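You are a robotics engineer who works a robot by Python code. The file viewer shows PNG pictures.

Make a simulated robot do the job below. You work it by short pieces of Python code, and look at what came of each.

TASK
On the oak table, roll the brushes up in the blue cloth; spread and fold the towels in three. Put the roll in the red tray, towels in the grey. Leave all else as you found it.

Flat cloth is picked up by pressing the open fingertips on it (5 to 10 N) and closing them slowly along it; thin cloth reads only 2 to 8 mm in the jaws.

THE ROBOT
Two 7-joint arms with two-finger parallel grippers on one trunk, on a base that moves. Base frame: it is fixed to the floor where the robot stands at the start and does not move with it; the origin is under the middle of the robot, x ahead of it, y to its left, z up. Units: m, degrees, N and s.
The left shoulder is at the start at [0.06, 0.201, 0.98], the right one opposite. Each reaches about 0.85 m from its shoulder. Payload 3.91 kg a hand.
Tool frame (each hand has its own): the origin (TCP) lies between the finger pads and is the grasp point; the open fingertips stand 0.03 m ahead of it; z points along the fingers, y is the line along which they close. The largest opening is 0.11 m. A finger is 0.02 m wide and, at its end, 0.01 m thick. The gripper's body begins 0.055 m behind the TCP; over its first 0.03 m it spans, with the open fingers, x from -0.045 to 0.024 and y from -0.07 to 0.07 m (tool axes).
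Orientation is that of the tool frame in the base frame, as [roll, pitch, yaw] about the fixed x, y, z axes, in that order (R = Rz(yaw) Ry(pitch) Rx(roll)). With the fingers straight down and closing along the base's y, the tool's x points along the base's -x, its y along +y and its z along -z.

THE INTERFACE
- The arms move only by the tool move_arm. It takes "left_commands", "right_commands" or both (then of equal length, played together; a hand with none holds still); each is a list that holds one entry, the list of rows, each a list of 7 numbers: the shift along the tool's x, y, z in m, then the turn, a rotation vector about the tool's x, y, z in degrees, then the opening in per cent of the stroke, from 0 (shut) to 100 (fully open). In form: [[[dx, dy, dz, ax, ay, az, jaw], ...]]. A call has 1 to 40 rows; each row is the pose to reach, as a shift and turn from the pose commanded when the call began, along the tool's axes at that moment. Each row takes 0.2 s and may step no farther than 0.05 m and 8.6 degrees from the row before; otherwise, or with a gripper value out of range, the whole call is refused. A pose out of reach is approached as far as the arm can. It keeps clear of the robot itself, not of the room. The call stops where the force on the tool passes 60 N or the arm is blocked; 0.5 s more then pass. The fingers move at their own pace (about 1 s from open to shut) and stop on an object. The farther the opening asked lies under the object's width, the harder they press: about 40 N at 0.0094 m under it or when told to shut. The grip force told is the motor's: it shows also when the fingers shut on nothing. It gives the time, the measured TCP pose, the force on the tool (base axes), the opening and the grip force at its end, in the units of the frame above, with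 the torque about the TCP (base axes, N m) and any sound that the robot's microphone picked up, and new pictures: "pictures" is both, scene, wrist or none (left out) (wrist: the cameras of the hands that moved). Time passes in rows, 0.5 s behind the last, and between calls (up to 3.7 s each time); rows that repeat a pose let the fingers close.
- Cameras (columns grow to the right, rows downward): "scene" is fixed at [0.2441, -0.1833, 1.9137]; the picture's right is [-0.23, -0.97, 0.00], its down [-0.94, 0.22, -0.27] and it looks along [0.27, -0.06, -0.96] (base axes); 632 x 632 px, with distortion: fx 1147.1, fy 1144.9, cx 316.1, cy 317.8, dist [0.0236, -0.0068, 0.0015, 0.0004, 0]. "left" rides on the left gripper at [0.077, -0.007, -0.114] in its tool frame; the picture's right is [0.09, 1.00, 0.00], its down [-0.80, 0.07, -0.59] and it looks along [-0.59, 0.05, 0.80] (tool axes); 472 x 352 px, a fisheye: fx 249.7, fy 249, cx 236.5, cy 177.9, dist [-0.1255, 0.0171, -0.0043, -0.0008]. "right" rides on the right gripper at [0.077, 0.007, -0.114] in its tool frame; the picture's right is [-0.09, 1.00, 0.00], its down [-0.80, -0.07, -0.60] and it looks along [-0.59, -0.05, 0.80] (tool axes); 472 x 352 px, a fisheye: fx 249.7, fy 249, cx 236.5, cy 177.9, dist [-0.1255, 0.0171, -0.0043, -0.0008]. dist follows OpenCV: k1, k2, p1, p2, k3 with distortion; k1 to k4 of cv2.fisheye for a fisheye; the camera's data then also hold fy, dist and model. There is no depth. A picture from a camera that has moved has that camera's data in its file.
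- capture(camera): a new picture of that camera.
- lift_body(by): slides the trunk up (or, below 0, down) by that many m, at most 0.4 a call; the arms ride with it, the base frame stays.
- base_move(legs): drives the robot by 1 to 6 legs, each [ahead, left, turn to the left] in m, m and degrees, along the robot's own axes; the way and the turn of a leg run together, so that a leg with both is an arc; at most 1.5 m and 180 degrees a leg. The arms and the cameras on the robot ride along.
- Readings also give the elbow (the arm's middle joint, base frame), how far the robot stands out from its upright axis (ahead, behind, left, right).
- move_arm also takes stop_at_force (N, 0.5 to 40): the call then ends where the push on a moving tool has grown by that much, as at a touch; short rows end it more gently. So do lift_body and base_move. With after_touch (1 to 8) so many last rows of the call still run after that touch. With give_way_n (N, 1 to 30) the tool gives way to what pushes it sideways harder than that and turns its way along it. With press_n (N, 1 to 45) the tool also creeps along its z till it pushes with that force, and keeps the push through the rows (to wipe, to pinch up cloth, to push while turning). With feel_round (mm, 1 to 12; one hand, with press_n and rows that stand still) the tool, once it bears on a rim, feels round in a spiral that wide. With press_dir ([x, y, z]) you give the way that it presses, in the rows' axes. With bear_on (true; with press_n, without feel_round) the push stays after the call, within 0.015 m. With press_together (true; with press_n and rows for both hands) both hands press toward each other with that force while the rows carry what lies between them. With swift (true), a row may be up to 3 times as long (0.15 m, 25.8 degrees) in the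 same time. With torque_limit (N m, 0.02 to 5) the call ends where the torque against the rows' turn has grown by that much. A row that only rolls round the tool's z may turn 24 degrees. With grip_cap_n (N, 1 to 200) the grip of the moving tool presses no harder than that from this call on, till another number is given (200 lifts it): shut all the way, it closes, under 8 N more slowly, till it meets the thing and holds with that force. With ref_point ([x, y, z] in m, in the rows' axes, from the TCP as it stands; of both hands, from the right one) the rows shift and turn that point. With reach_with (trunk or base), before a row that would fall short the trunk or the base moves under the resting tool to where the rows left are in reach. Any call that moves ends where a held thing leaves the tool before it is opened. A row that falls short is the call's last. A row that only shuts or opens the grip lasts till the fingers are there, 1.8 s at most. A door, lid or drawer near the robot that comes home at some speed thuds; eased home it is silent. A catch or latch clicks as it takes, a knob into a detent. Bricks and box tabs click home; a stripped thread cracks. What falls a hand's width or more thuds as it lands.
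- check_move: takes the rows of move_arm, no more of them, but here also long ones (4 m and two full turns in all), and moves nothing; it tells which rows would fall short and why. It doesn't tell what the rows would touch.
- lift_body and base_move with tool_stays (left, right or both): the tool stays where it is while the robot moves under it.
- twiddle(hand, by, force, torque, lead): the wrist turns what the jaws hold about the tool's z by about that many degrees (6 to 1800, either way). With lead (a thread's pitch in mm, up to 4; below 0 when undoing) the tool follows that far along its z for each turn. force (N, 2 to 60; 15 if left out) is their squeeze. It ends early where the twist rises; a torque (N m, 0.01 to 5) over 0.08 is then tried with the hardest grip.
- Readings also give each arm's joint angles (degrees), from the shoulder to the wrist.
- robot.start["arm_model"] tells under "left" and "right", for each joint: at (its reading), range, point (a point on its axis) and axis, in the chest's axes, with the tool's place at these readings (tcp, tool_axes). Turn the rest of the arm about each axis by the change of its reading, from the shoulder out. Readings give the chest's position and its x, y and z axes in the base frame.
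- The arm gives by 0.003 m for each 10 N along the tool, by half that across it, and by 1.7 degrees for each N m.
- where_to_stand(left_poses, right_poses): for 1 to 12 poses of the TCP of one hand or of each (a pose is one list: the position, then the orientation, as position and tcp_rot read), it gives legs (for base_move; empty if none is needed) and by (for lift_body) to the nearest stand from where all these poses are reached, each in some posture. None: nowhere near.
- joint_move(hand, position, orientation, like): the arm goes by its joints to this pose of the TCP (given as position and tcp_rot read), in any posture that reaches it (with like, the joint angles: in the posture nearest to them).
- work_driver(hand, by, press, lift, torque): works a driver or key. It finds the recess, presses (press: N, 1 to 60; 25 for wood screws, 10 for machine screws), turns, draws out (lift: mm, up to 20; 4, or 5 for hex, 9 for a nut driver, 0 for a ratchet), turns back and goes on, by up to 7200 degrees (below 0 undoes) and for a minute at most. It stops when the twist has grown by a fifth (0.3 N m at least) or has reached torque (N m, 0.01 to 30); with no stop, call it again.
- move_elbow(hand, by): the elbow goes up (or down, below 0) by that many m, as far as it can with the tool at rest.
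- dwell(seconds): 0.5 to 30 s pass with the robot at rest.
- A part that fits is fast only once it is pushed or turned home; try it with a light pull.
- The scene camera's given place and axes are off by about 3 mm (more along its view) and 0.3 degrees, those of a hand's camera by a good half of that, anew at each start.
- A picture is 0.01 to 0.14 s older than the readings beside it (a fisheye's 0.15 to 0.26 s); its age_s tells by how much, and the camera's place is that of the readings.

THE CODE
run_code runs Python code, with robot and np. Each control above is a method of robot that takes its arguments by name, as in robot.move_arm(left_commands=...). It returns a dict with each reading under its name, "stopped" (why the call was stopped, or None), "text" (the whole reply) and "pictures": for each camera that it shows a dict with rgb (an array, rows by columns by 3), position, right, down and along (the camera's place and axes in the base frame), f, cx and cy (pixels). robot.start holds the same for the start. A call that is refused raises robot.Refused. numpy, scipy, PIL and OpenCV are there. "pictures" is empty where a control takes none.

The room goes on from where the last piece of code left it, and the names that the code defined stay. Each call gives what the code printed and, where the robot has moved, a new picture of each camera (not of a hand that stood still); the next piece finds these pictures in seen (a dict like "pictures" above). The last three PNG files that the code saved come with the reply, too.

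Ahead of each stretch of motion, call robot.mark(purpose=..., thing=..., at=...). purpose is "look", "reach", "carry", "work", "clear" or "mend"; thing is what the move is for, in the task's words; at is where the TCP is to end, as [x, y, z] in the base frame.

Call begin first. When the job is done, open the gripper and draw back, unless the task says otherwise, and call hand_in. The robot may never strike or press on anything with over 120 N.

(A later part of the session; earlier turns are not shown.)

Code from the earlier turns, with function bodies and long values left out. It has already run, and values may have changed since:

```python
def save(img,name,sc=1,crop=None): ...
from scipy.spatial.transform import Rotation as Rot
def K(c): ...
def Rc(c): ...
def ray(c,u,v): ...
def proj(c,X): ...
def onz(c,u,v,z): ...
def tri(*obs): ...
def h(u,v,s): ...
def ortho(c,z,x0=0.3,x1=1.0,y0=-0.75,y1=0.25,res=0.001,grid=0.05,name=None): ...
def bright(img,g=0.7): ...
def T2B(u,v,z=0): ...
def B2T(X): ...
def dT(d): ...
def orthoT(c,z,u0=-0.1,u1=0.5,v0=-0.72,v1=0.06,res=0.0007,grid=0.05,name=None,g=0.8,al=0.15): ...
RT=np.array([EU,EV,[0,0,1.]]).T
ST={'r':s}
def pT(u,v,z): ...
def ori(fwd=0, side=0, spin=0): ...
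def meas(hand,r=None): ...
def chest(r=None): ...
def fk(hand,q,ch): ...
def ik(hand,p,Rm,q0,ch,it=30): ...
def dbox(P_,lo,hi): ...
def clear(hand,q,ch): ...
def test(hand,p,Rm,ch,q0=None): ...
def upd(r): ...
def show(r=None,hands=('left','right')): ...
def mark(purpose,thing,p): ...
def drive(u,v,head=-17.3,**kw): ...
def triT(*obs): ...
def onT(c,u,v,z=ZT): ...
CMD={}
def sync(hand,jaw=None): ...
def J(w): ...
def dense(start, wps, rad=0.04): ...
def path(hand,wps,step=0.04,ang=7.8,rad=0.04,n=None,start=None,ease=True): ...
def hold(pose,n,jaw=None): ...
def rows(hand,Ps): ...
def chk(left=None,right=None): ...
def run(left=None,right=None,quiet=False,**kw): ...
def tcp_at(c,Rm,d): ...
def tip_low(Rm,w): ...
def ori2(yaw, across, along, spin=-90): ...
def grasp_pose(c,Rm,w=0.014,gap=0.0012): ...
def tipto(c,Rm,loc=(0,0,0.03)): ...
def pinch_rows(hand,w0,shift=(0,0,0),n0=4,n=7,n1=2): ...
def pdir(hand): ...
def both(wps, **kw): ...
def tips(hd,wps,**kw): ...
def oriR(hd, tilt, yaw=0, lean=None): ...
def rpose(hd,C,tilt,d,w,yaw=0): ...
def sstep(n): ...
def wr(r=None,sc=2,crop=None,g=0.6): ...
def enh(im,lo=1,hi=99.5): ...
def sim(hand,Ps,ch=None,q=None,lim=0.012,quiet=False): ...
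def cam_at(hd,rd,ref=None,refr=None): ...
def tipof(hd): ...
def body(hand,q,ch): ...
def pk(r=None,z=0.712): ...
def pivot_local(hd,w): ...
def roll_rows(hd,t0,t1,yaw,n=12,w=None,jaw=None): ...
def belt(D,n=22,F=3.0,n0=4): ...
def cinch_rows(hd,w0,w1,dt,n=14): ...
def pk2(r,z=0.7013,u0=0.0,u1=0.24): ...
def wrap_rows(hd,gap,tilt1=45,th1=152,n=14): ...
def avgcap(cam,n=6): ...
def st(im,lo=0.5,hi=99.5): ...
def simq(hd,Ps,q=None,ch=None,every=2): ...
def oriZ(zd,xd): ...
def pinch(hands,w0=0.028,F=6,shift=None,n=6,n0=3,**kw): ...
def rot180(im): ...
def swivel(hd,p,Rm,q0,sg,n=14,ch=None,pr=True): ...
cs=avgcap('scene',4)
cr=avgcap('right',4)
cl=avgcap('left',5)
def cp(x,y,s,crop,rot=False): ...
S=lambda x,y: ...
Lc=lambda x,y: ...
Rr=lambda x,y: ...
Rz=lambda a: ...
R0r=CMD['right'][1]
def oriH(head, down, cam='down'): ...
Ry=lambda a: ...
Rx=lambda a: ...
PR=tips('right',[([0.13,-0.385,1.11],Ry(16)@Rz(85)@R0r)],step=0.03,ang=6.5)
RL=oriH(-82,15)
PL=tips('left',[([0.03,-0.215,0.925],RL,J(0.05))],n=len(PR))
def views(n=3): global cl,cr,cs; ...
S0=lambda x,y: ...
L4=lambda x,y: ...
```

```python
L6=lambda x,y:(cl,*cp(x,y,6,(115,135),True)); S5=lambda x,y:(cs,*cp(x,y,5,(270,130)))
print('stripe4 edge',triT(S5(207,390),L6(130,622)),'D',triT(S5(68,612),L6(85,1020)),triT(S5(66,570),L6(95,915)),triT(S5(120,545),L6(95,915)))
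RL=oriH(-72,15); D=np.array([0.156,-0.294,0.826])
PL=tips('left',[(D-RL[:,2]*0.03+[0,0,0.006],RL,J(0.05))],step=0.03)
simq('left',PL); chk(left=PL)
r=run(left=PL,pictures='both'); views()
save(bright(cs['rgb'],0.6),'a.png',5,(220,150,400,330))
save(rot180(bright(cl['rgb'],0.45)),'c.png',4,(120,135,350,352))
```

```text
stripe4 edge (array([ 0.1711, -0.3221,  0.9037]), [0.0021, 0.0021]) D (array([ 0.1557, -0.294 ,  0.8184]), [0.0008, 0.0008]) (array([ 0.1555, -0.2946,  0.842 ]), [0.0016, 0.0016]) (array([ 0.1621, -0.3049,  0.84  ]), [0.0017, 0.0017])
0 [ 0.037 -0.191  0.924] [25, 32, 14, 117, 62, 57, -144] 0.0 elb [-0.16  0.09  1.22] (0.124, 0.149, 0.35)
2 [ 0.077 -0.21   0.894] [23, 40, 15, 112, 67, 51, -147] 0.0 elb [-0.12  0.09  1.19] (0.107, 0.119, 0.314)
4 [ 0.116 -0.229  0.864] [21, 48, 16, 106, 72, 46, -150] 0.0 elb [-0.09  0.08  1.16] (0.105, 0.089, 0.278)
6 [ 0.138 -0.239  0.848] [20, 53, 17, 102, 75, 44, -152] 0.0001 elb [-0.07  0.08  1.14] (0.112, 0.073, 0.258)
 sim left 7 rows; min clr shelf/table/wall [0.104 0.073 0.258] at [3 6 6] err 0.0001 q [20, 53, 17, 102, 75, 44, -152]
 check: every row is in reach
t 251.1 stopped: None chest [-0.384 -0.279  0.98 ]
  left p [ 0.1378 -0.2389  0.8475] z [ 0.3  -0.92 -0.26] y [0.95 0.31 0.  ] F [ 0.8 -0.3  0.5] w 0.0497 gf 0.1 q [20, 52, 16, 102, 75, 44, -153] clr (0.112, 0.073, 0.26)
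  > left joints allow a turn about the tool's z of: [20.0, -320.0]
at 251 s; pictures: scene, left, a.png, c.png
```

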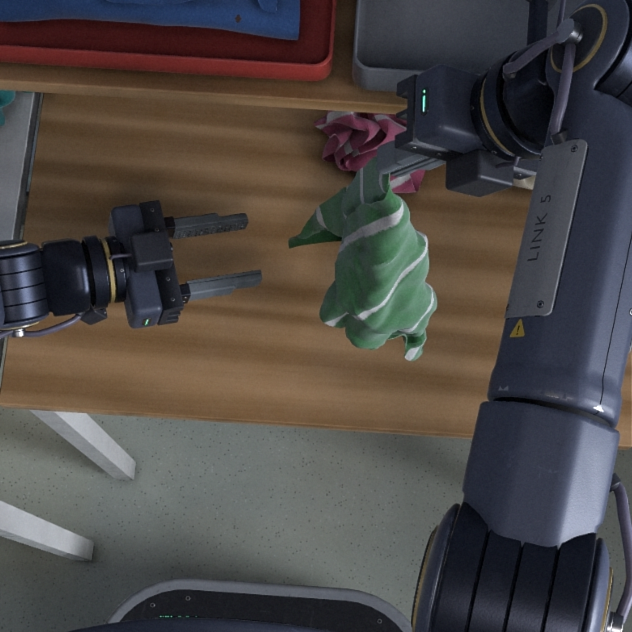

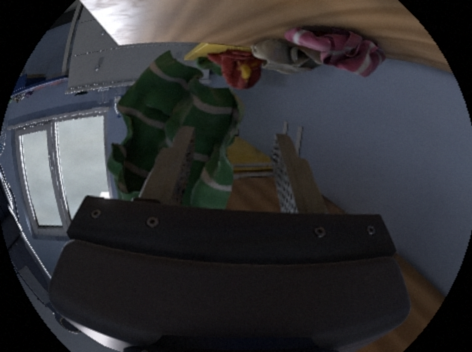

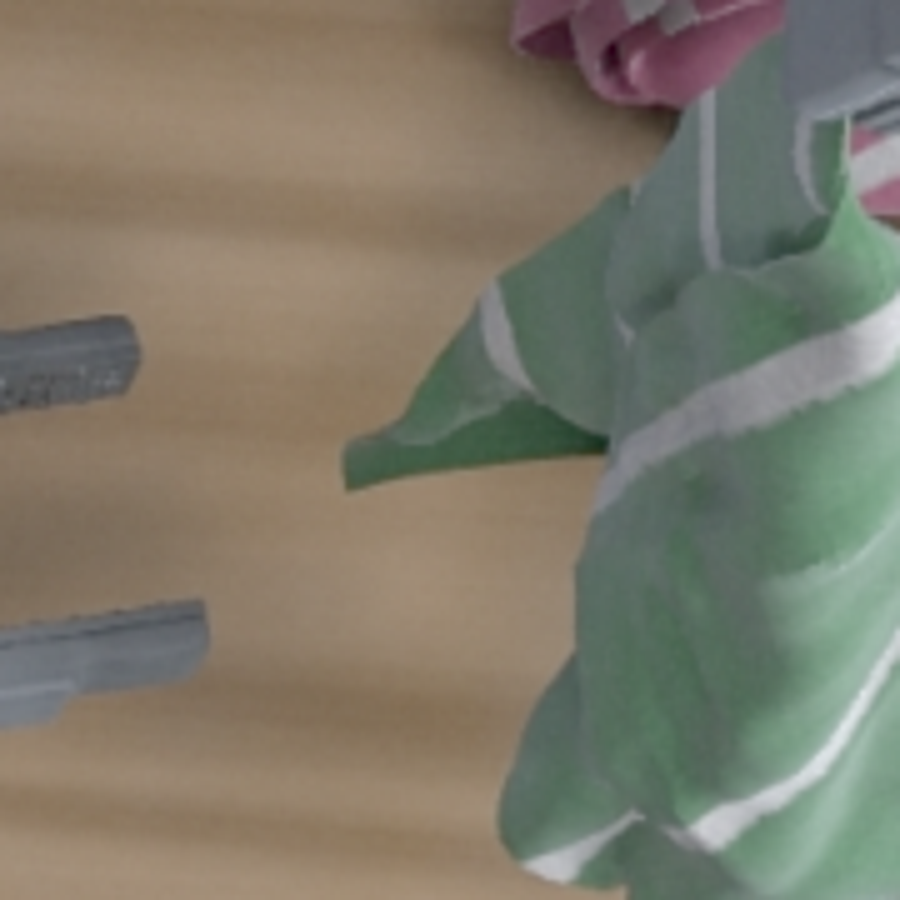

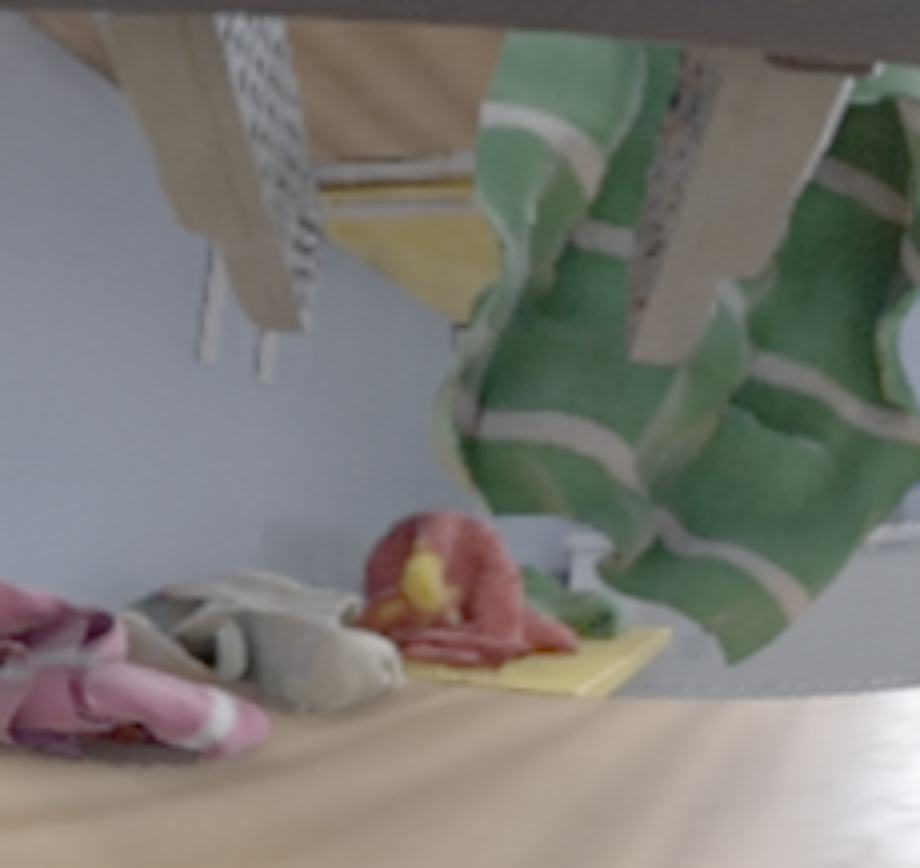

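```python
print(triT((cs,*cp(348,490,5,(220,150))),(cl,*cp(465,418,4,(120,135),True))))
RL=CMD['left'][1]
PL=tips('left',[([0.162,-0.323,0.825],RL,J(0.036))],step=0.02)
PL+=[[PL[-1][0],RL,J(w)] for w in (0.02,0.0)]
mark('reach','green towel',PL[-1][0])
r=run(left=PL,grip_cap_n=30,pictures='both'); views(2)
save(bright(cs['rgb'],0.6),'a.png',4,(220,150,450,370))
```

```text
(array([ 0.158 , -0.3001,  0.8245]), [0.0014, 0.0014])
t 253.9 stopped: None chest [-0.383 -0.279  0.98 ]
  left p [ 0.1534 -0.295   0.8329] z [ 0.3  -0.92 -0.26] y [ 0.95  0.31 -0.  ] F [ 0.6 -0.2  0.5] w 0.002 gf 18.5 q [15, 59, 19, 98, 80, 38, -155] clr (0.122, 0.058, 0.244)
  > left joints allow a turn about the tool's z of: [130.0, -320.0]
at 254 s; pictures: scene, left, a.png
```

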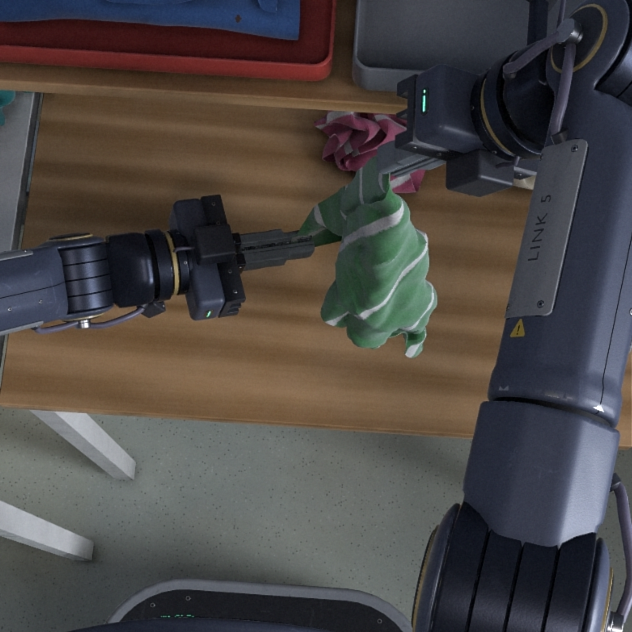

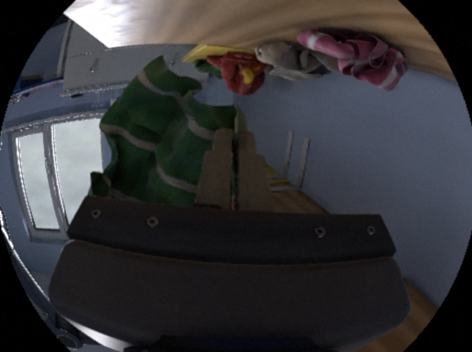

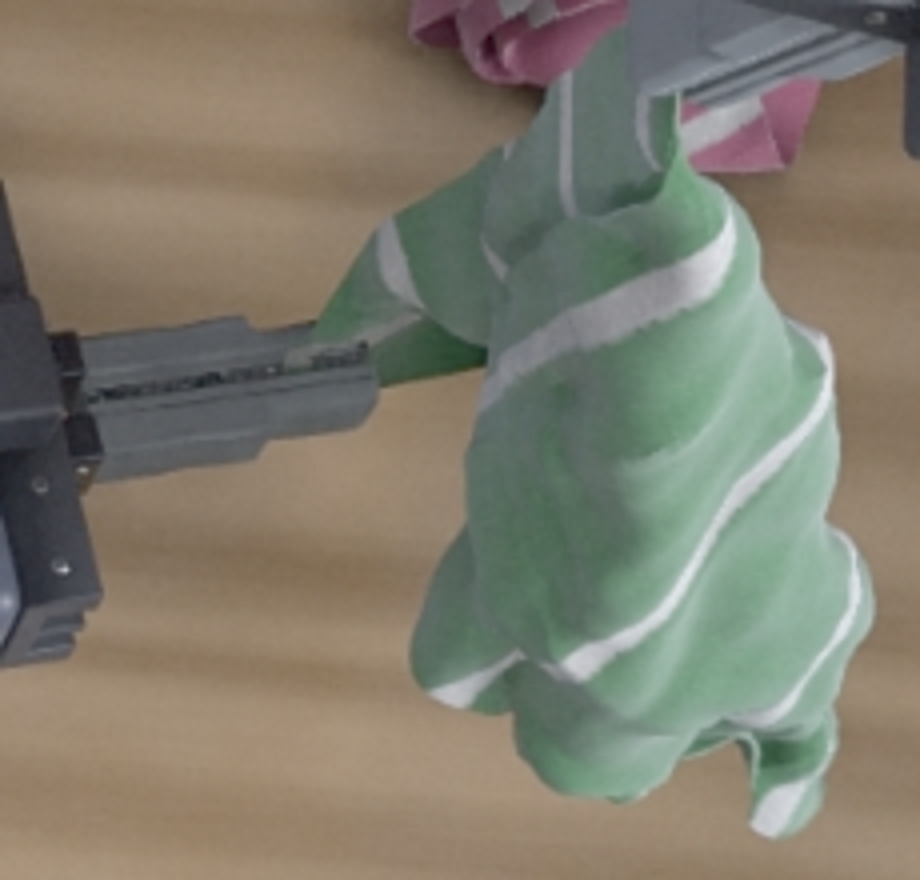

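```python
Rr1=CMD['right'][1]; print(Rr1.round(2))
RR=oriZ([0.12,0.55,-0.83],[1,0,0]); RL=oriR('left',12,0,8)
PL=tips('left',[([0.12,-0.20,0.86],Rot.from_rotvec(0.45*Rot.from_matrix(RL@CMD['left'][1].T).as_rotvec()).as_matrix()@CMD['left'][1],0.),([0.04,-0.108,0.97],RL,0.)],n=14,rad=0.08)
PR=tips('right',[([0.045,-0.395,0.97],RR,0.)],n=len(PL))
print([round(float(np.linalg.norm((a[0]+a[1][:,2]*0.03)-(b[0]+b[1][:,2]*0.03))),3) for a,b in zip(PL,PR)])
simq('right',PR,every=5); chk(left=PL,right=PR)
mark('work','green towel',PL[-1][0])
r=run(left=PL,right=PR,pictures='both'); wr(r)
```

```text
[[ 0.99  0.07  0.07]
 [ 0.02 -0.84  0.54]
 [ 0.1  -0.53 -0.84]]
[0.287, 0.278, 0.271, 0.266, 0.262, 0.258, 0.255, 0.254, 0.255, 0.257, 0.263, 0.273, 0.283, 0.287]
0 [ 0.124 -0.401  1.13 ] [-46, 33, -62, 67, -138, -93, -12] 0.0001 elb [-0.2  -0.45  1.29] (0.1, 0.37, 0.226)
5 [ 0.09  -0.405  1.074] [-53, 28, -65, 85, -141, -81, -17] 0.0 elb [-0.23 -0.46  1.3 ] (0.098, 0.37, 0.262)
10 [ 0.056 -0.41   1.018] [-57, 24, -67, 100, -141, -70, -22] 0.0 elb [-0.25 -0.48  1.31] (0.09, 0.321, 0.299)
13 [ 0.041 -0.411  0.995] [-58, 23, -68, 106, -140, -65, -24] 0.0 elb [-0.26 -0.48  1.31] (0.098, 0.297, 0.314)
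 sim left 14 rows; min clr shelf/table/wall [0.066 0.07  0.246] at [5 0 0] err 0.0 q [-36, 8, -25, 108, -13, 56, -75]
 sim right 14 rows; min clr shelf/table/wall [0.089 0.297 0.226] at [ 8 13  0] err 0.0001 q [-58, 23, -68, 106, -140, -65, -24]
 check: every row is in reach
t 259.0 stopped: None chest [-0.384 -0.279  0.981]
  left p [ 0.0326 -0.1058  0.999 ] z [ 0.21 -0.14 -0.97] y [0.98 0.   0.21] F [ 0.2 -0.3  0.1] w 0.0019 gf 39.9 q [-34, 7, -23, 108, -14, 56, -74] clr (0.13, 0.338, 0.362)
  right p [ 0.0417 -0.4122  0.995 ] z [ 0.11  0.54 -0.83] y [ 0.   -0.84 -0.55] F [ 0.1  0.7 -0.4] w 0.0018 gf 40.4 q [-57, 22, -67, 106, -142, -65, -23] clr (0.099, 0.3, 0.315)
  > left joints allow a turn about the tool's z of: [100.0, -320.0]
  > right joints allow a turn about the tool's z of: [220.0, -160.0]
at 259 s; pictures: scene, right, left, w.png
```

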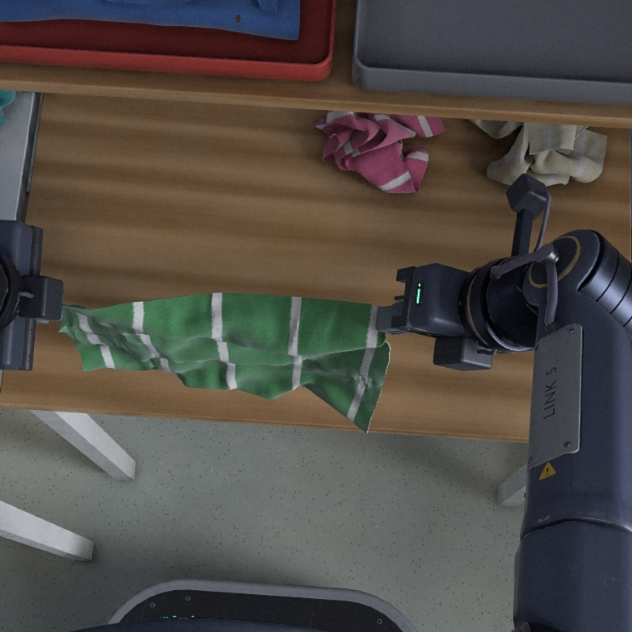

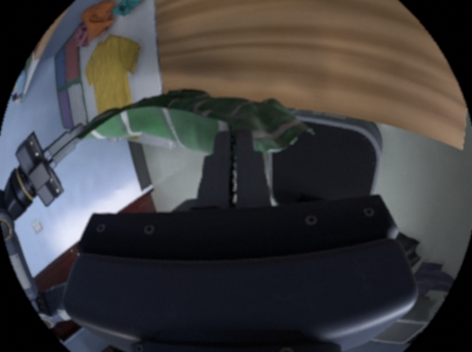

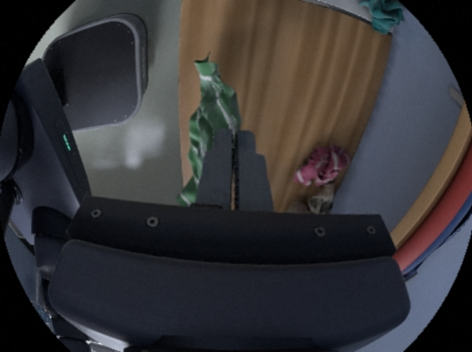

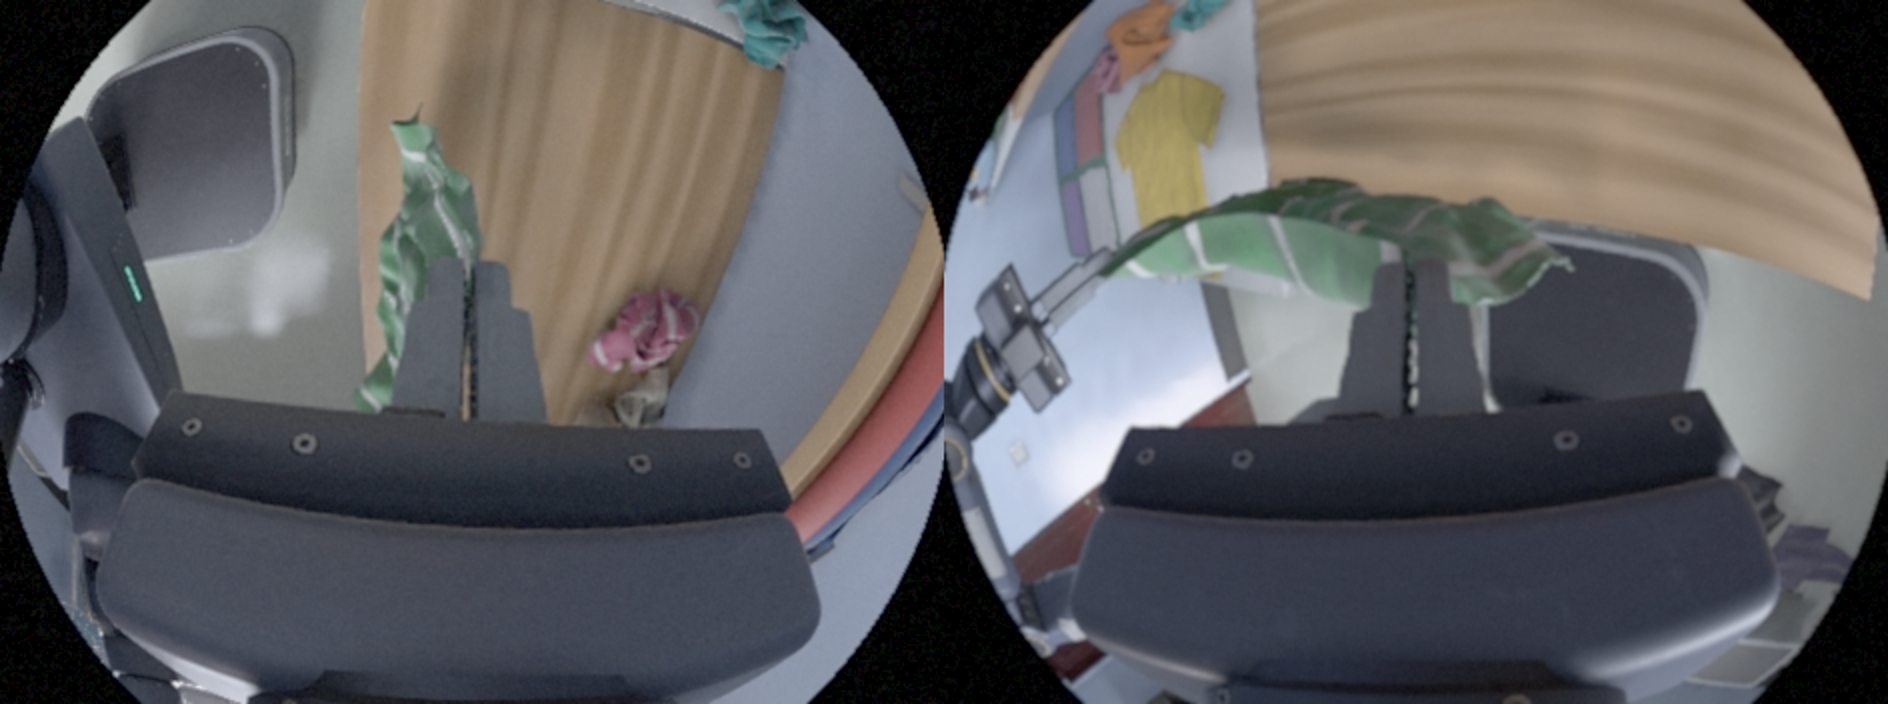

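```python
print('B',triT((r['pictures']['scene'],368,433),(r['pictures']['right'],314,133)),'C',triT((r['pictures']['scene'],60,333),(r['pictures']['left'],210,52)))
def two(wps,vl,vr,RLs,RRs,**kw):
    PL=tips('left',[([u,vl,z],R_,0.) for (u,z),R_ in zip(wps,RLs)],**kw); kw['n']=len(PL)
    PR=tips('right',[([u,vr,z],R_,0.) for (u,z),R_ in zip(wps,RRs)],**kw)
    assert len(PL)==len(PR)
    d=[float(np.linalg.norm((a[0]+a[1][:,2]*0.03)-(b[0]+b[1][:,2]*0.03))) for a,b in zip(PL,PR)]; print('dist',round(min(d),4),round(max(d),4))
    return PL,PR
RR=oriZ([0.10,0.53,-0.84],[1,0,0]); RL=oriR('left',10,0,6)
wps=[(-0.04,0.93),(-0.035,0.775),(0.07,0.735),(0.205,0.718)]
PL,PR=two(wps,-0.1065,-0.3965,[oriR('left',8,0,6)]*2+[RL]*2,[RR]*4,step=0.028,rad=0.05)
simq('left',PL,every=4); simq('right',PR,every=4); chk(left=PL,right=PR)
```

```text
B (array([-0.0141, -0.3909,  0.7729]), [0.0, 0.0]) C (array([ 0.0426, -0.0838,  0.8408]), [0.0088, 0.0088])
dist 0.2867 0.29
0 [ 0.019 -0.105  0.992] [-35, 6, -23, 111, -15, 56, -73] 0.0001 elb [-0.3   0.02  1.3 ] (0.14, 0.334, 0.373)
4 [-0.043 -0.103  0.909] [-34, 6, -25, 128, -19, 42, -68] 0.0 elb [-0.29  0.02  1.3 ] (0.203, 0.265, 0.43)
8 [-0.019 -0.103  0.802] [-22, 28, -23, 130, -13, 17, -77] 0.0 elb [-0.18 -0.03  1.28] (0.211, 0.156, 0.407)
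12 [ 0.086 -0.103  0.763] [-12, 42, -16, 109, -11, 20, -81] 0.0 elb [-0.1  -0.04  1.23] (0.131, 0.102, 0.304)
16 [ 0.191 -0.103  0.748] [-6, 54, -11, 84, -9, 32, -85] 0.0 elb [-0.05 -0.04  1.18] (0.05, 0.088, 0.199)
17 [ 0.2   -0.103  0.747] [-6, 55, -11, 82, -9, 33, -85] 0.0001 elb [-0.05 -0.04  1.17] (0.045, 0.087, 0.19)
0 [ 0.027 -0.412  0.988] [-59, 21, -68, 109, -142, -63, -24] 0.0 elb [-0.26 -0.49  1.31] (0.107, 0.293, 0.327)
4 [-0.041 -0.412  0.909] [-57, 18, -66, 128, -139, -48, -36] 0.0 elb [-0.27 -0.51  1.31] (0.161, 0.221, 0.394)
8 [-0.019 -0.412  0.8  ] [-29, 39, -45, 127, -111, -42, -68] 0.0 elb [-0.14 -0.47  1.26] (0.173, 0.111, 0.372)
12 [ 0.086 -0.412  0.759] [-22, 54, -41, 105, -111, -49, -60] 0.0 elb [-0.07 -0.45  1.2 ] (0.116, 0.064, 0.267)
16 [ 0.194 -0.412  0.744] [-17, 66, -42, 78, -116, -58, -45] 0.0 elb [-0.03 -0.44  1.14] (0.058, 0.049, 0.159)
17 [ 0.202 -0.412  0.743] [-16, 67, -42, 76, -116, -59, -43] 0.0 elb [-0.03 -0.44  1.13] (0.053, 0.048, 0.151)
 sim left 18 rows; min clr shelf/table/wall [0.045 0.087 0.19 ] at [17 17 17] err 0.0001 q [-6, 55, -11, 82, -9, 33, -85]
 sim right 18 rows; min clr shelf/table/wall [0.053 0.048 0.151] at [17 17 17] err 0.0 q [-16, 67, -42, 76, -116, -59, -43]
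 check: every row is in reach
at 260 s; pictures: scene
```

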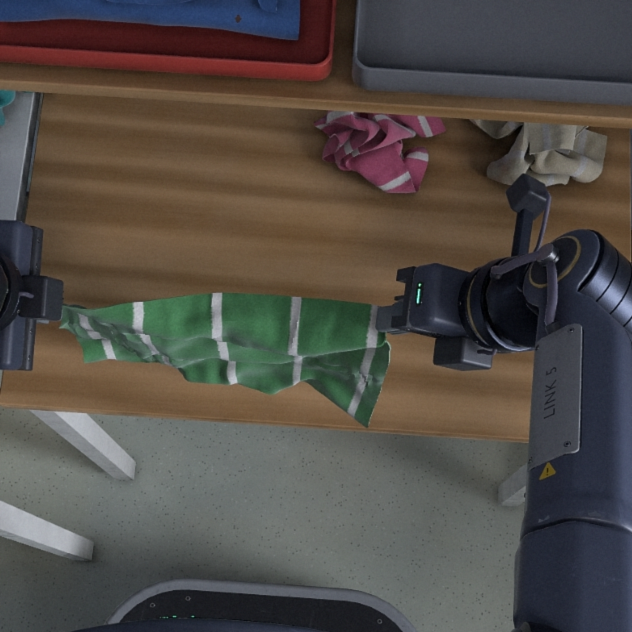

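```python
mark('work','green towel',PL[-1][0])
r=run(left=PL,right=PR,pictures='both'); wr(r)
def top(r=None,z=0.703,name='o1.png',u0=-0.06,u1=0.34,v0=-0.52,v1=0.0,res=0.0005):
    c=(r or ST['r'])['pictures']['scene']; return orthoT(c,z,u0=u0,u1=u1,v0=v0,v1=v1,res=res,name=name,g=0.7,al=0.1)
top(r);
```

```text
t 265.2 stopped: None chest [-0.383 -0.279  0.981]
  left p [ 0.1995 -0.1029  0.7471] z [ 0.17 -0.1  -0.98] y [ 0.98 -0.    0.17] F [-0.1 -0.1  0.2] w 0.0019 gf 40.3 q [-6, 55, -12, 83, -8, 33, -85] clr (0.046, 0.087, 0.192)
  right p [ 0.2027 -0.4118  0.744 ] z [ 0.11  0.53 -0.84] y [-0.   -0.84 -0.54] F [-0.3  1.2 -0.4] w 0.0018 gf 39.7 q [-17, 67, -42, 77, -115, -58, -44] clr (0.053, 0.05, 0.152)
  > left joints allow a turn about the tool's z of: [120.0, -300.0]
  > right joints allow a turn about the tool's z of: [220.0, -150.0]
at 265 s; pictures: scene, right, left, w.png, o1.png
```

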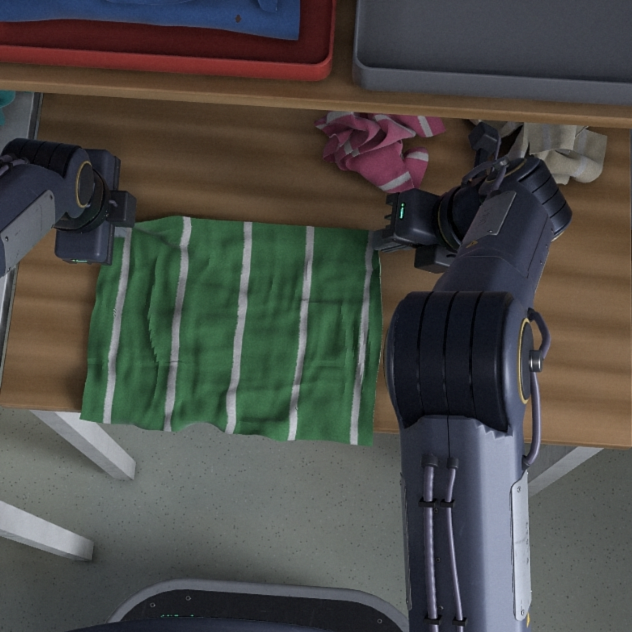

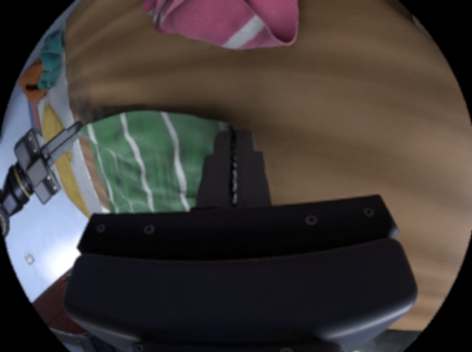

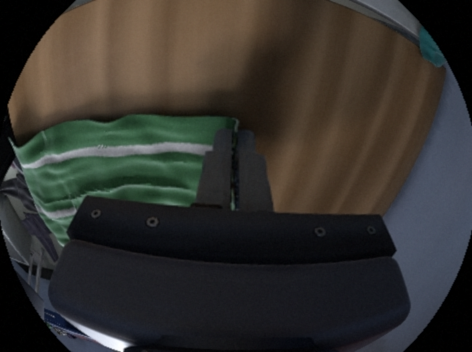

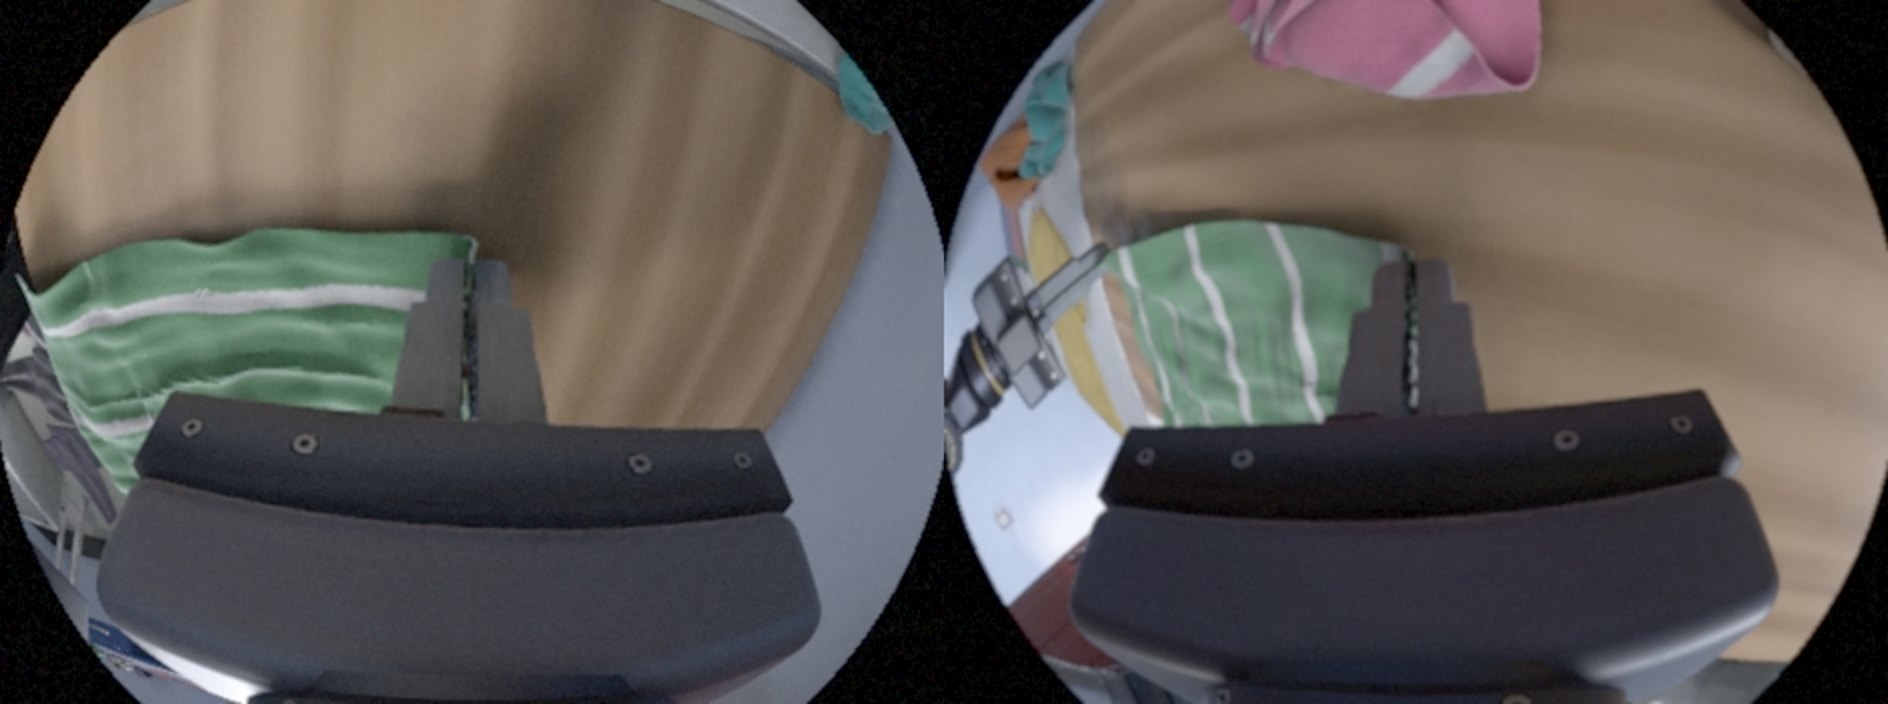

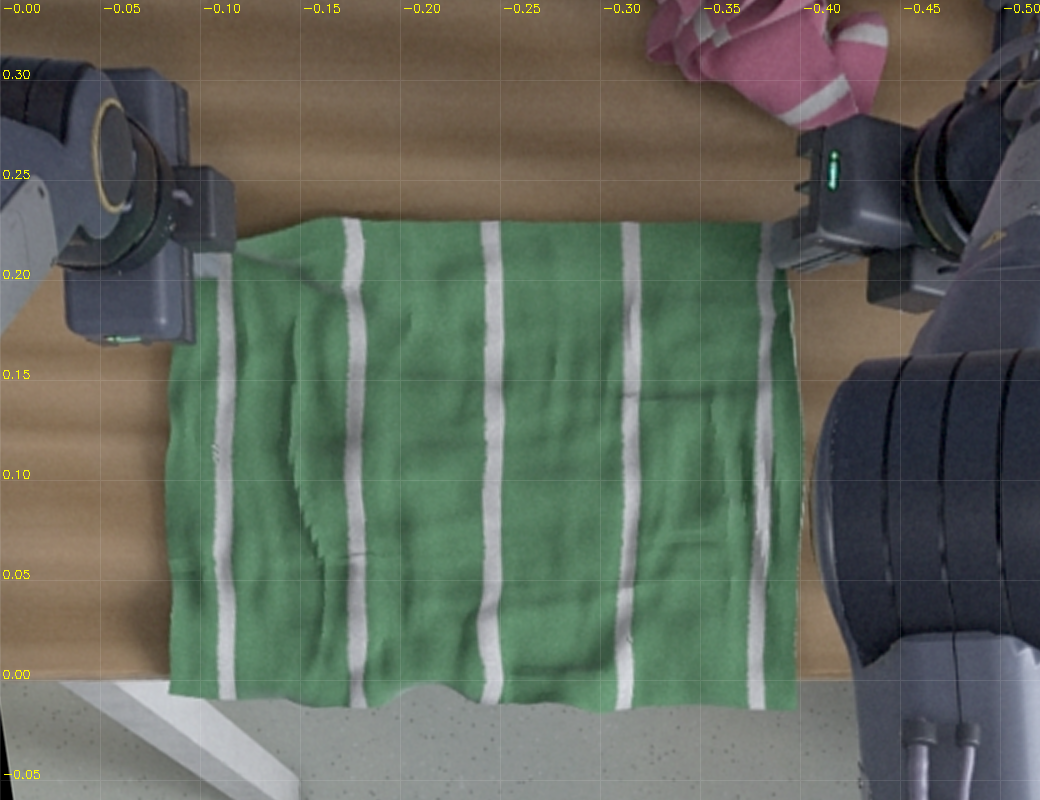

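```python
RL=oriR('left',8,0,2); RR=CMD['right'][1]
tl=tipof('left'); tr=tipof('right'); print(tl,tr)
pl=tipto([tl[0]+0.026,tl[1],0],RL); pl[2]=0.7045-tip_low(RL,0.002)
pr=tipto([tr[0]+0.026,tr[1],0],RR); pr[2]=0.7025-tip_low(RR,0.002)
PL=path('left',[(pl,RL,0.)],n=4); PR=path('right',[(pr,RR,0.)],n=4)
def open_rows(pose,ws,keep,lag=(0.15,0.5,0.85,1.0,1,1,1)):
    # opens the jaws; the finger on side keep (a direction) stays where it is
    p,Rm,_=pose; y=Rm[:,1]*np.sign(Rm[:,1]@np.array(keep,float)); W=ws[-1]
    return [[p-y*0.5*W*l,Rm,J(w)] for w,l in zip(ws,lag)]
ws=(0.014,0.028,0.034,0.034)
PL+=open_rows(PL[-1],ws,[-1,0,0]); PR+=open_rows(PR[-1],ws,[0,-1,0])
a=PL[-1]; PL+=path('left',[(a[0]+[0.022,0,0.0],RL,None),(a[0]+[0.026,0,0.02],oriR('left',12,0,2),None)],start=a,n=6,rad=0.008)
b=PR[-1]; PR+=path('right',[(b[0]+[0,-0.03,0.002],RR,None),(b[0]+[-0.02,-0.05,0.03],RR,None)],start=b,n=6,rad=0.01)
chk(left=PL,right=PR)
r=run(left=PL[:4],right=PR[:4],pictures='none',quiet=True)
mark('clear','green towel',PL[-1][0])
r=run(left=PL[4:],right=PR[4:],pictures='both'); wr(r); top(r);
```

```text
[ 0.20473202 -0.10591173  0.71770586] [ 0.20590027 -0.39588083  0.71879454]
 sim left 14 rows; min clr shelf/table/wall [0.001 0.08  0.123] at [13  3 11] err 0.0001 q [-8, 63, -14, 64, -9, 43, -83]
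Traceback (most recent call last):
  File "code95", line 14, in <module>
    chk(left=PL,right=PR)
    ~~~^^^^^^^^^^^^^^^^^^
  File "code10", line 67, in chk
    if Ps: sim(hd,Ps); Ps=Ps+hold(Ps[-1],n-len(Ps)); kw[hd+'_commands']=[rows(hd,Ps)[:40]]
           ~~~^^^^^^^
  File "code37", line 8, in sim
    if lim is not None: assert cl[:,0].min()>=lim and cl[:,2].min()>=0.01 and cl[:,1].min()>=0.004 and em<0.004,'path too tight'
                               ^^^^^^^^^^^^^^^^^^^^^^^^^^^^^^^^^^^^^^^^^^^^^^^^^^^^^^^^^^^^^^^^^^^^^^^^^^^^^^^^
AssertionError: path too tight
at 265 s; pictures: none, as the robot has not moved
```

```python
RL=oriR('left',14,0,2)
pl=tipto([tl[0]+0.026,tl[1],0],RL); pl[2]=0.7045-tip_low(RL,0.002)
PL=path('left',[(pl,RL,0.)],n=4); PR=path('right',[(pr,RR,0.)],n=4)
PL+=open_rows(PL[-1],ws,[-1,0,0]); PR+=open_rows(PR[-1],ws,[0,-1,0])
a=PL[-1]; loc=np.array([0,-0.022,0.03]); nf=a[0]+a[1]@loc; R2=oriR('left',22,0,2); R3=oriR('left',28,0,2)
PL+=path('left',[(nf+[0.024,0,0.001]-R2@loc,R2,None),(nf+[0.026,0,0.022]-R3@loc,R3,None)],start=a,n=6,rad=0.008)
b=PR[-1]; PR+=path('right',[(b[0]+[0,-0.03,0.002],RR,None),(b[0]+[-0.02,-0.05,0.03],RR,None)],start=b,n=6,rad=0.01)
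chk(left=PL,right=PR)
r=run(left=PL[:4],right=PR[:4],pictures='none',quiet=True)
mark('clear','green towel',PL[-1][0])
r=run(left=PL[4:],right=PR[4:],pictures='both'); wr(r); top(r);
```

```text
sim left 14 rows; min clr shelf/table/wall [0.032 0.069 0.148] at [ 7 10 10] err 0.0002 q [-13, 57, -19, 83, -11, 15, -79]
 sim right 14 rows; min clr shelf/table/wall [0.028 0.039 0.125] at [13  3  3] err 0.0002 q [-15, 64, -45, 74, -118, -64, -43]
 check: every row is in reach
t 268.9 stopped: None chest [-0.383 -0.28   0.981]
  left p [ 0.2576 -0.1055  0.7654] z [ 0.47 -0.03 -0.88] y [ 0.88 -0.    0.47] F [ 0.2 -0.3  0. ] w 0.0339 gf 0.1 q [-13, 56, -19, 83, -12, 15, -78] clr (0.048, 0.082, 0.157)
  right p [ 0.2083 -0.4479  0.7738] z [ 0.1   0.53 -0.84] y [-0.01 -0.84 -0.54] F [ 0.1  1.1 -0.3] w 0.0338 gf 0.1 q [-15, 64, -45, 75, -118, -64, -43] clr (0.027, 0.08, 0.147)
  > left joints allow a turn about the tool's z of: [130.0, -310.0]
  > right joints allow a turn about the tool's z of: [220.0, -150.0]
at 269 s; pictures: scene, right, left, w.png, o1.png
```

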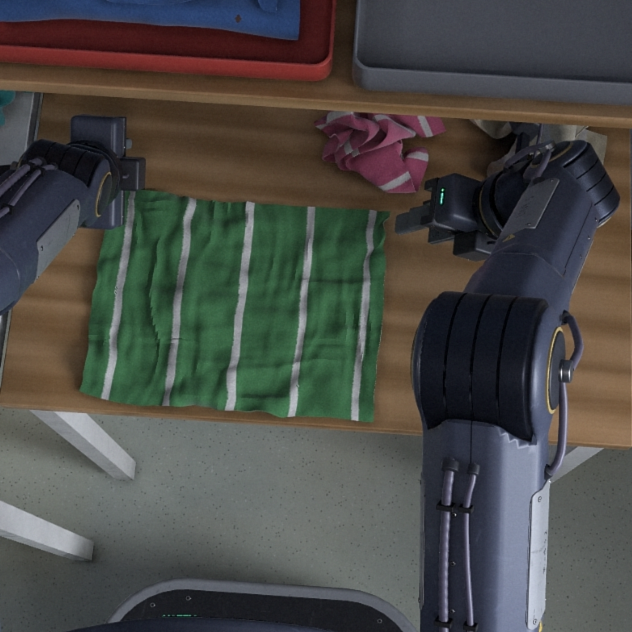

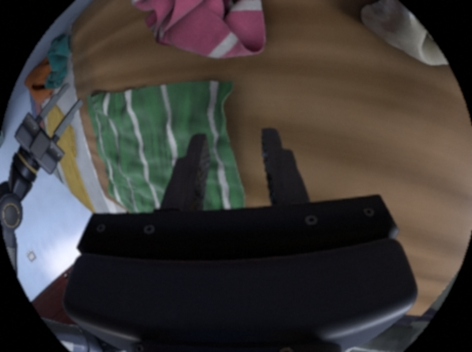

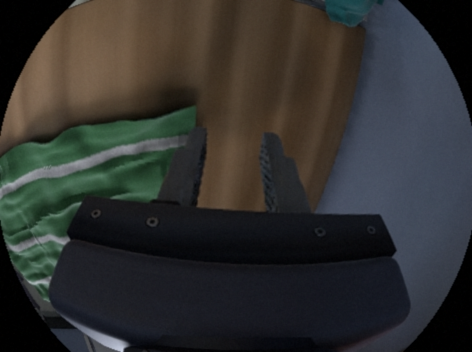

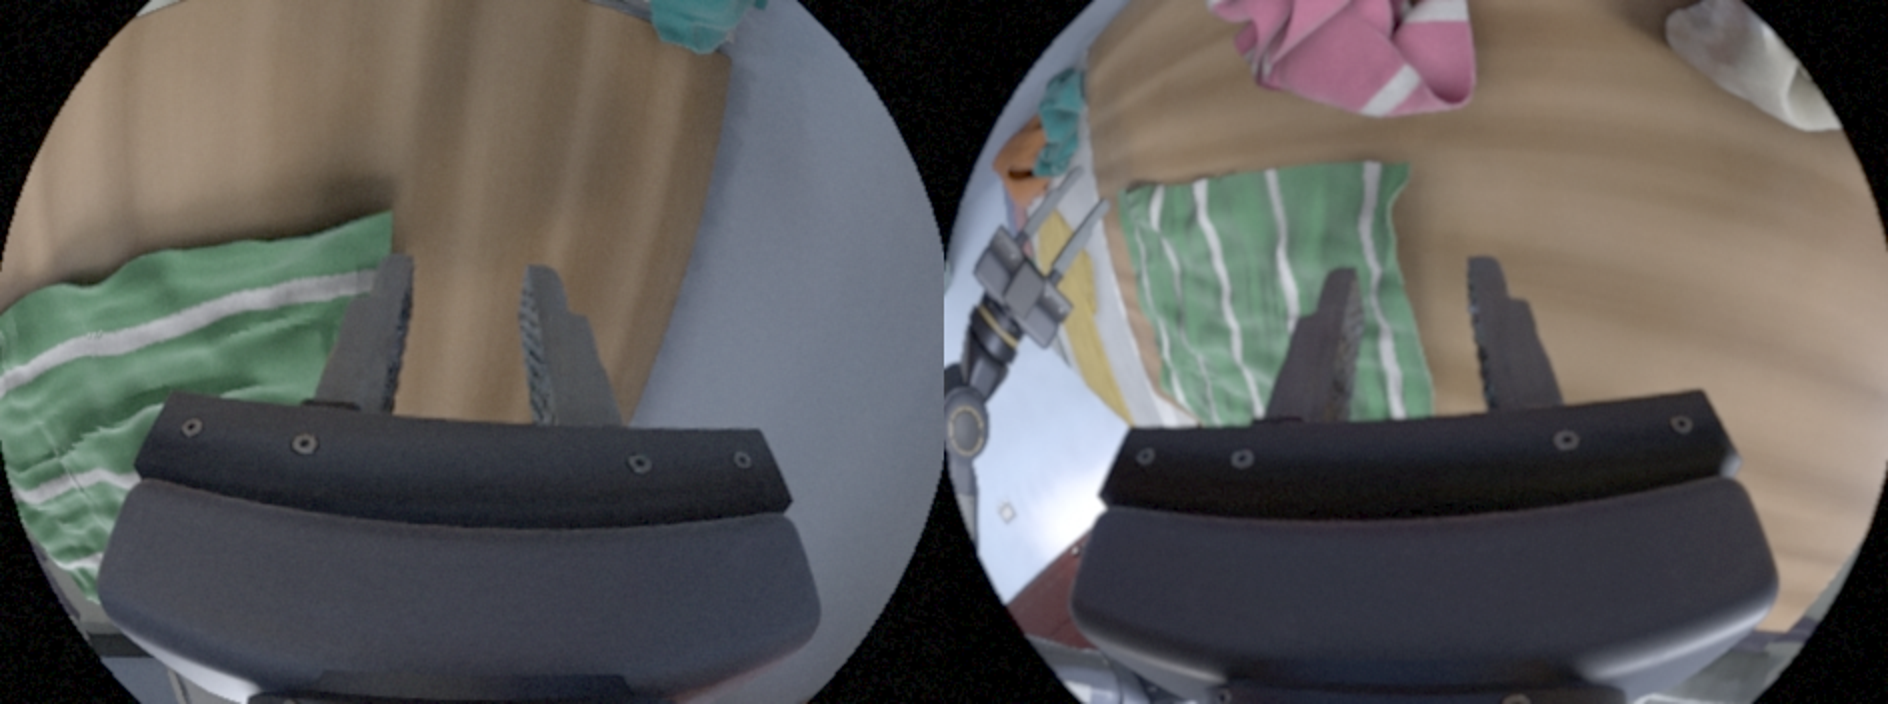

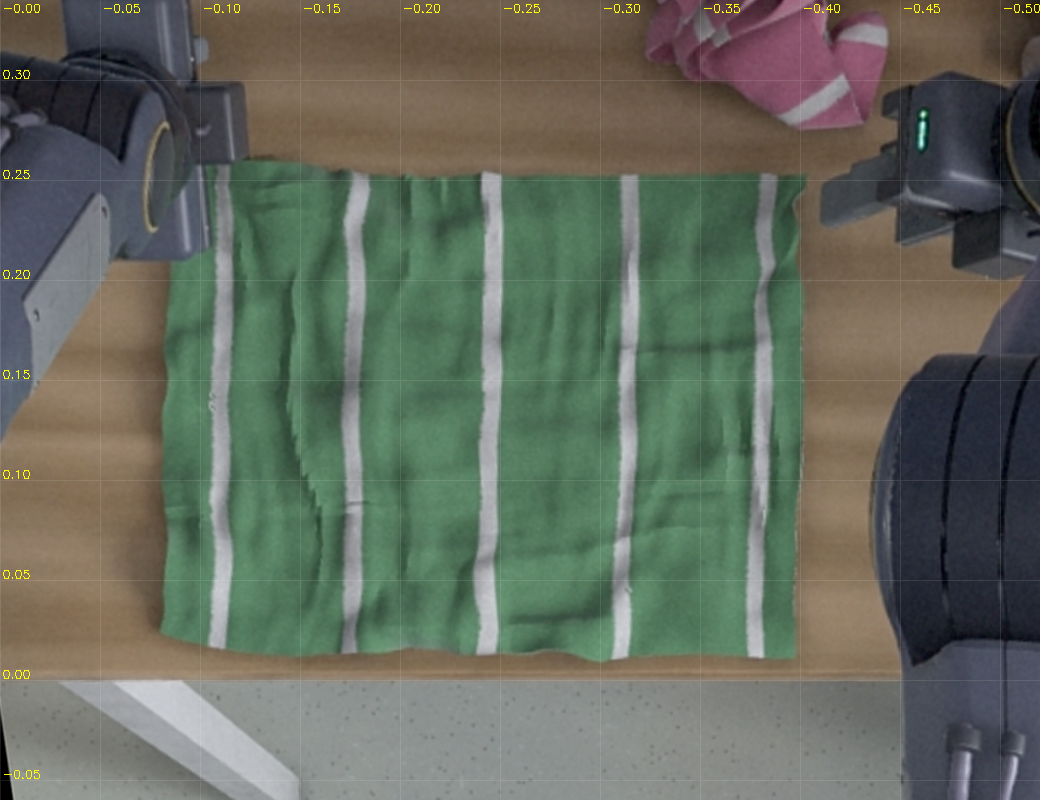

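```python
def body2(hd,q,ch):
    B=body(hd,q,ch); tp,tR,pts,ax=fk(hd,q,ch); E=[np.r_[tp+tR@[-0.01,y,z],0.036] for y in(-0.04,0,0.04) for z in(-0.085,)]+[np.r_[tp+tR@[0,0,z],0.02] for z in(-0.03,0.01)]
    return np.vstack([B,E])
def gap(ql,qr,ch=None):
    ch=ch or chest(); A=body2('left',ql,ch); B=body2('right',qr,ch)
    return round(float((np.linalg.norm(A[:,None,:3]-B[None,:,:3],axis=2)-A[:,None,3]-B[None,:,3]).min()),3)
def sim2(PL,PR,ql=None,qr=None,ch=None,every=3,pr=True):
    ch=ch or chest(); ql=np.array(ST['r']['left_joint angles'] if ql is None else ql,float); qr=np.array(ST['r']['right_joint angles'] if qr is None else qr,float)
    n=max(len(PL),len(PR)); G=[];CL=[];E=0
    for i in range(n):
        a=PL[min(i,len(PL)-1)]; b=PR[min(i,len(PR)-1)]
        ql,e1=ik('left',a[0],a[1],ql,ch); qr,e2=ik('right',b[0],b[1],qr,ch); g=gap(ql,qr,ch); G.append(g); E=max(E,e1,e2)
        c1,c2=clear('left',ql,ch),clear('right',qr,ch); CL.append(np.minimum(c1,c2))
        if pr and (i%every==0 or i==n-1): print(i,'L',ql.round().astype(int).tolist(),c1,'R',qr.round().astype(int).tolist(),c2,'gap',g,'err',round(max(e1,e2),4))
    print(' => min gap',min(G),'min clr',np.min(CL,0),'err',round(E,4))
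    return ql,qr
def oriF(hd,side=0,yaw=0,tilt=None):
    # u-line folds: left hand far (camera far side), right hand near (camera to robot); side>0: fingers point to +v
    t=(TF if hd=='left' else TN) if tilt is None else tilt
    return Rz(yaw)@Rx(side)@Ry(t)@ori(0,0,180 if hd=='left' else 0)
TF,TN=12,18
def fold_rows(hd,start,travel,H=0.065,side=28,zend=0.712,n=16,du=0.):
    p,R0_,j=start; t0=p+R0_[:,2]*0.03; out=[]; sg=np.sign(travel)
    for t in sstep(n):
        a=np.pi*t; tip=t0+[du*t,travel*(1-np.cos(a))/2,H*np.sin(a)+(zend-t0[2])*t]
        Rk=Rx(-sg*side*np.clip((t-0.15)/0.85,0,1))@R0_; out.append([tipto(tip,Rk),Rk,j])
    return out
sL=[tipto([0.222,-0.096,0.704],oriF('left')),oriF('left'),0.]; sR=[tipto([0.040,-0.091,0.704],oriF('right')),oriF('right'),0.]
ch=chest()
a0=tips('left',[([0.222,-0.096,0.73],oriR('left',16,0,0)@np.eye(3)),([0.222,-0.096,0.704],oriF('left'))])
ql=simq('left',a0,every=20)
qr,e=ik('right',sR[0],sR[1],[-25,50,20,100,-40,30,30],ch,it=80); print(qr.round(),e,fk('right',qr,ch)[2][3])
F1=fold_rows('left',sL,-0.16),fold_rows('right',sR,-0.16)
ql,qr=sim2([sL]+F1[0],[sR]+F1[1],ql,qr,every=4)
sL2=[tipto([0.222,-0.385,0.704],oriF('left')),oriF('left'),0.]; sR2=[tipto([0.040,-0.385,0.704],oriF('right')),oriF('right'),0.]
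ql,qr=sim2(path('left',[sL2],start=F1[0][-1])+fold_rows('left',sL2,0.16),path('right',[sR2],start=F1[1][-1])+fold_rows('right',sR2,0.16),ql,qr,every=4)
```

```text
0 [ 0.242 -0.102  0.763] [-13, 56, -19, 84, -12, 19, -79] 0.0 elb [-0.05 -0.07  1.18] (0.046, 0.085, 0.166)
13 [ 0.216 -0.096  0.733] [2, 58, 3, 80, -39, 36, -152] 0.0 elb [-0.04 -0.01  1.15] (0.047, 0.078, 0.152)
[-55.  73.  -7.  82. -36.  34.  81.] 8.549644080369551e-06 [-0.13938262 -0.26485935  1.1635822 ]
0 L [2, 58, 3, 80, -39, 36, -152] (0.047, 0.078, 0.152) R [-55, 73, -7, 82, -36, 34, 81] (0.205, 0.078, 0.393) gap 0.047 err 0.0
4 L [-4, 54, 2, 80, -39, 43, -148] (0.011, 0.12, 0.152) R [-54, 64, -7, 90, -36, 33, 79] (0.193, 0.12, 0.393) gap 0.04 err 0.0
8 L [-17, 58, -2, 74, -42, 52, -139] (-0.005, 0.131, 0.152) R [-47, 52, -9, 106, -39, 18, 77] (0.19, 0.131, 0.393) gap 0.041 err 0.0
12 L [-26, 70, -4, 63, -44, 61, -133] (0.016, 0.095, 0.152) R [-39, 49, -14, 118, -43, -3, 74] (0.197, 0.095, 0.393) gap 0.048 err 0.0
16 L [-29, 80, -7, 55, -46, 66, -130] (0.061, 0.044, 0.152) R [-33, 56, -17, 120, -44, -20, 71] (0.215, 0.045, 0.393) gap 0.042 err 0.0001
 => min gap 0.039 min clr [-0.005  0.044  0.152] err 0.0001
0 L [-29, 80, -5, 54, -45, 65, -130] (0.056, 0.05, 0.152) R [-34, 55, -19, 121, -44, -17, 70] (0.212, 0.05, 0.393) gap 0.045 err 0.0
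4 L [-26, 80, 6, 51, -37, 53, -131] (0.049, 0.078, 0.152) R [-43, 55, -34, 123, -45, -3, 66] (0.207, 0.078, 0.393) gap 0.057 err 0.0
8 L [-24, 72, 7, 58, -36, 52, -133] (0.009, 0.12, 0.152) R [-45, 47, -28, 121, -44, 12, 66] (0.194, 0.12, 0.393) gap 0.058 err 0.0
12 L [-12, 61, 12, 71, -33, 43, -140] (-0.001, 0.131, 0.152) R [-54, 51, -22, 111, -39, 31, 69] (0.191, 0.131, 0.393) gap 0.054 err 0.0
16 L [3, 59, 19, 78, -30, 35, -151] (0.026, 0.095, 0.152) R [-59, 64, -19, 97, -35, 44, 71] (0.196, 0.095, 0.393) gap 0.052 err 0.0
20 L [13, 64, 25, 79, -28, 30, -160] (0.063, 0.044, 0.152) R [-60, 74, -18, 88, -34, 51, 72] (0.212, 0.045, 0.394) gap 0.055 err 0.0001
 => min gap 0.045 min clr [-0.002  0.044  0.152] err 0.0002
at 269 s; pictures: none, as the robot has not moved
```

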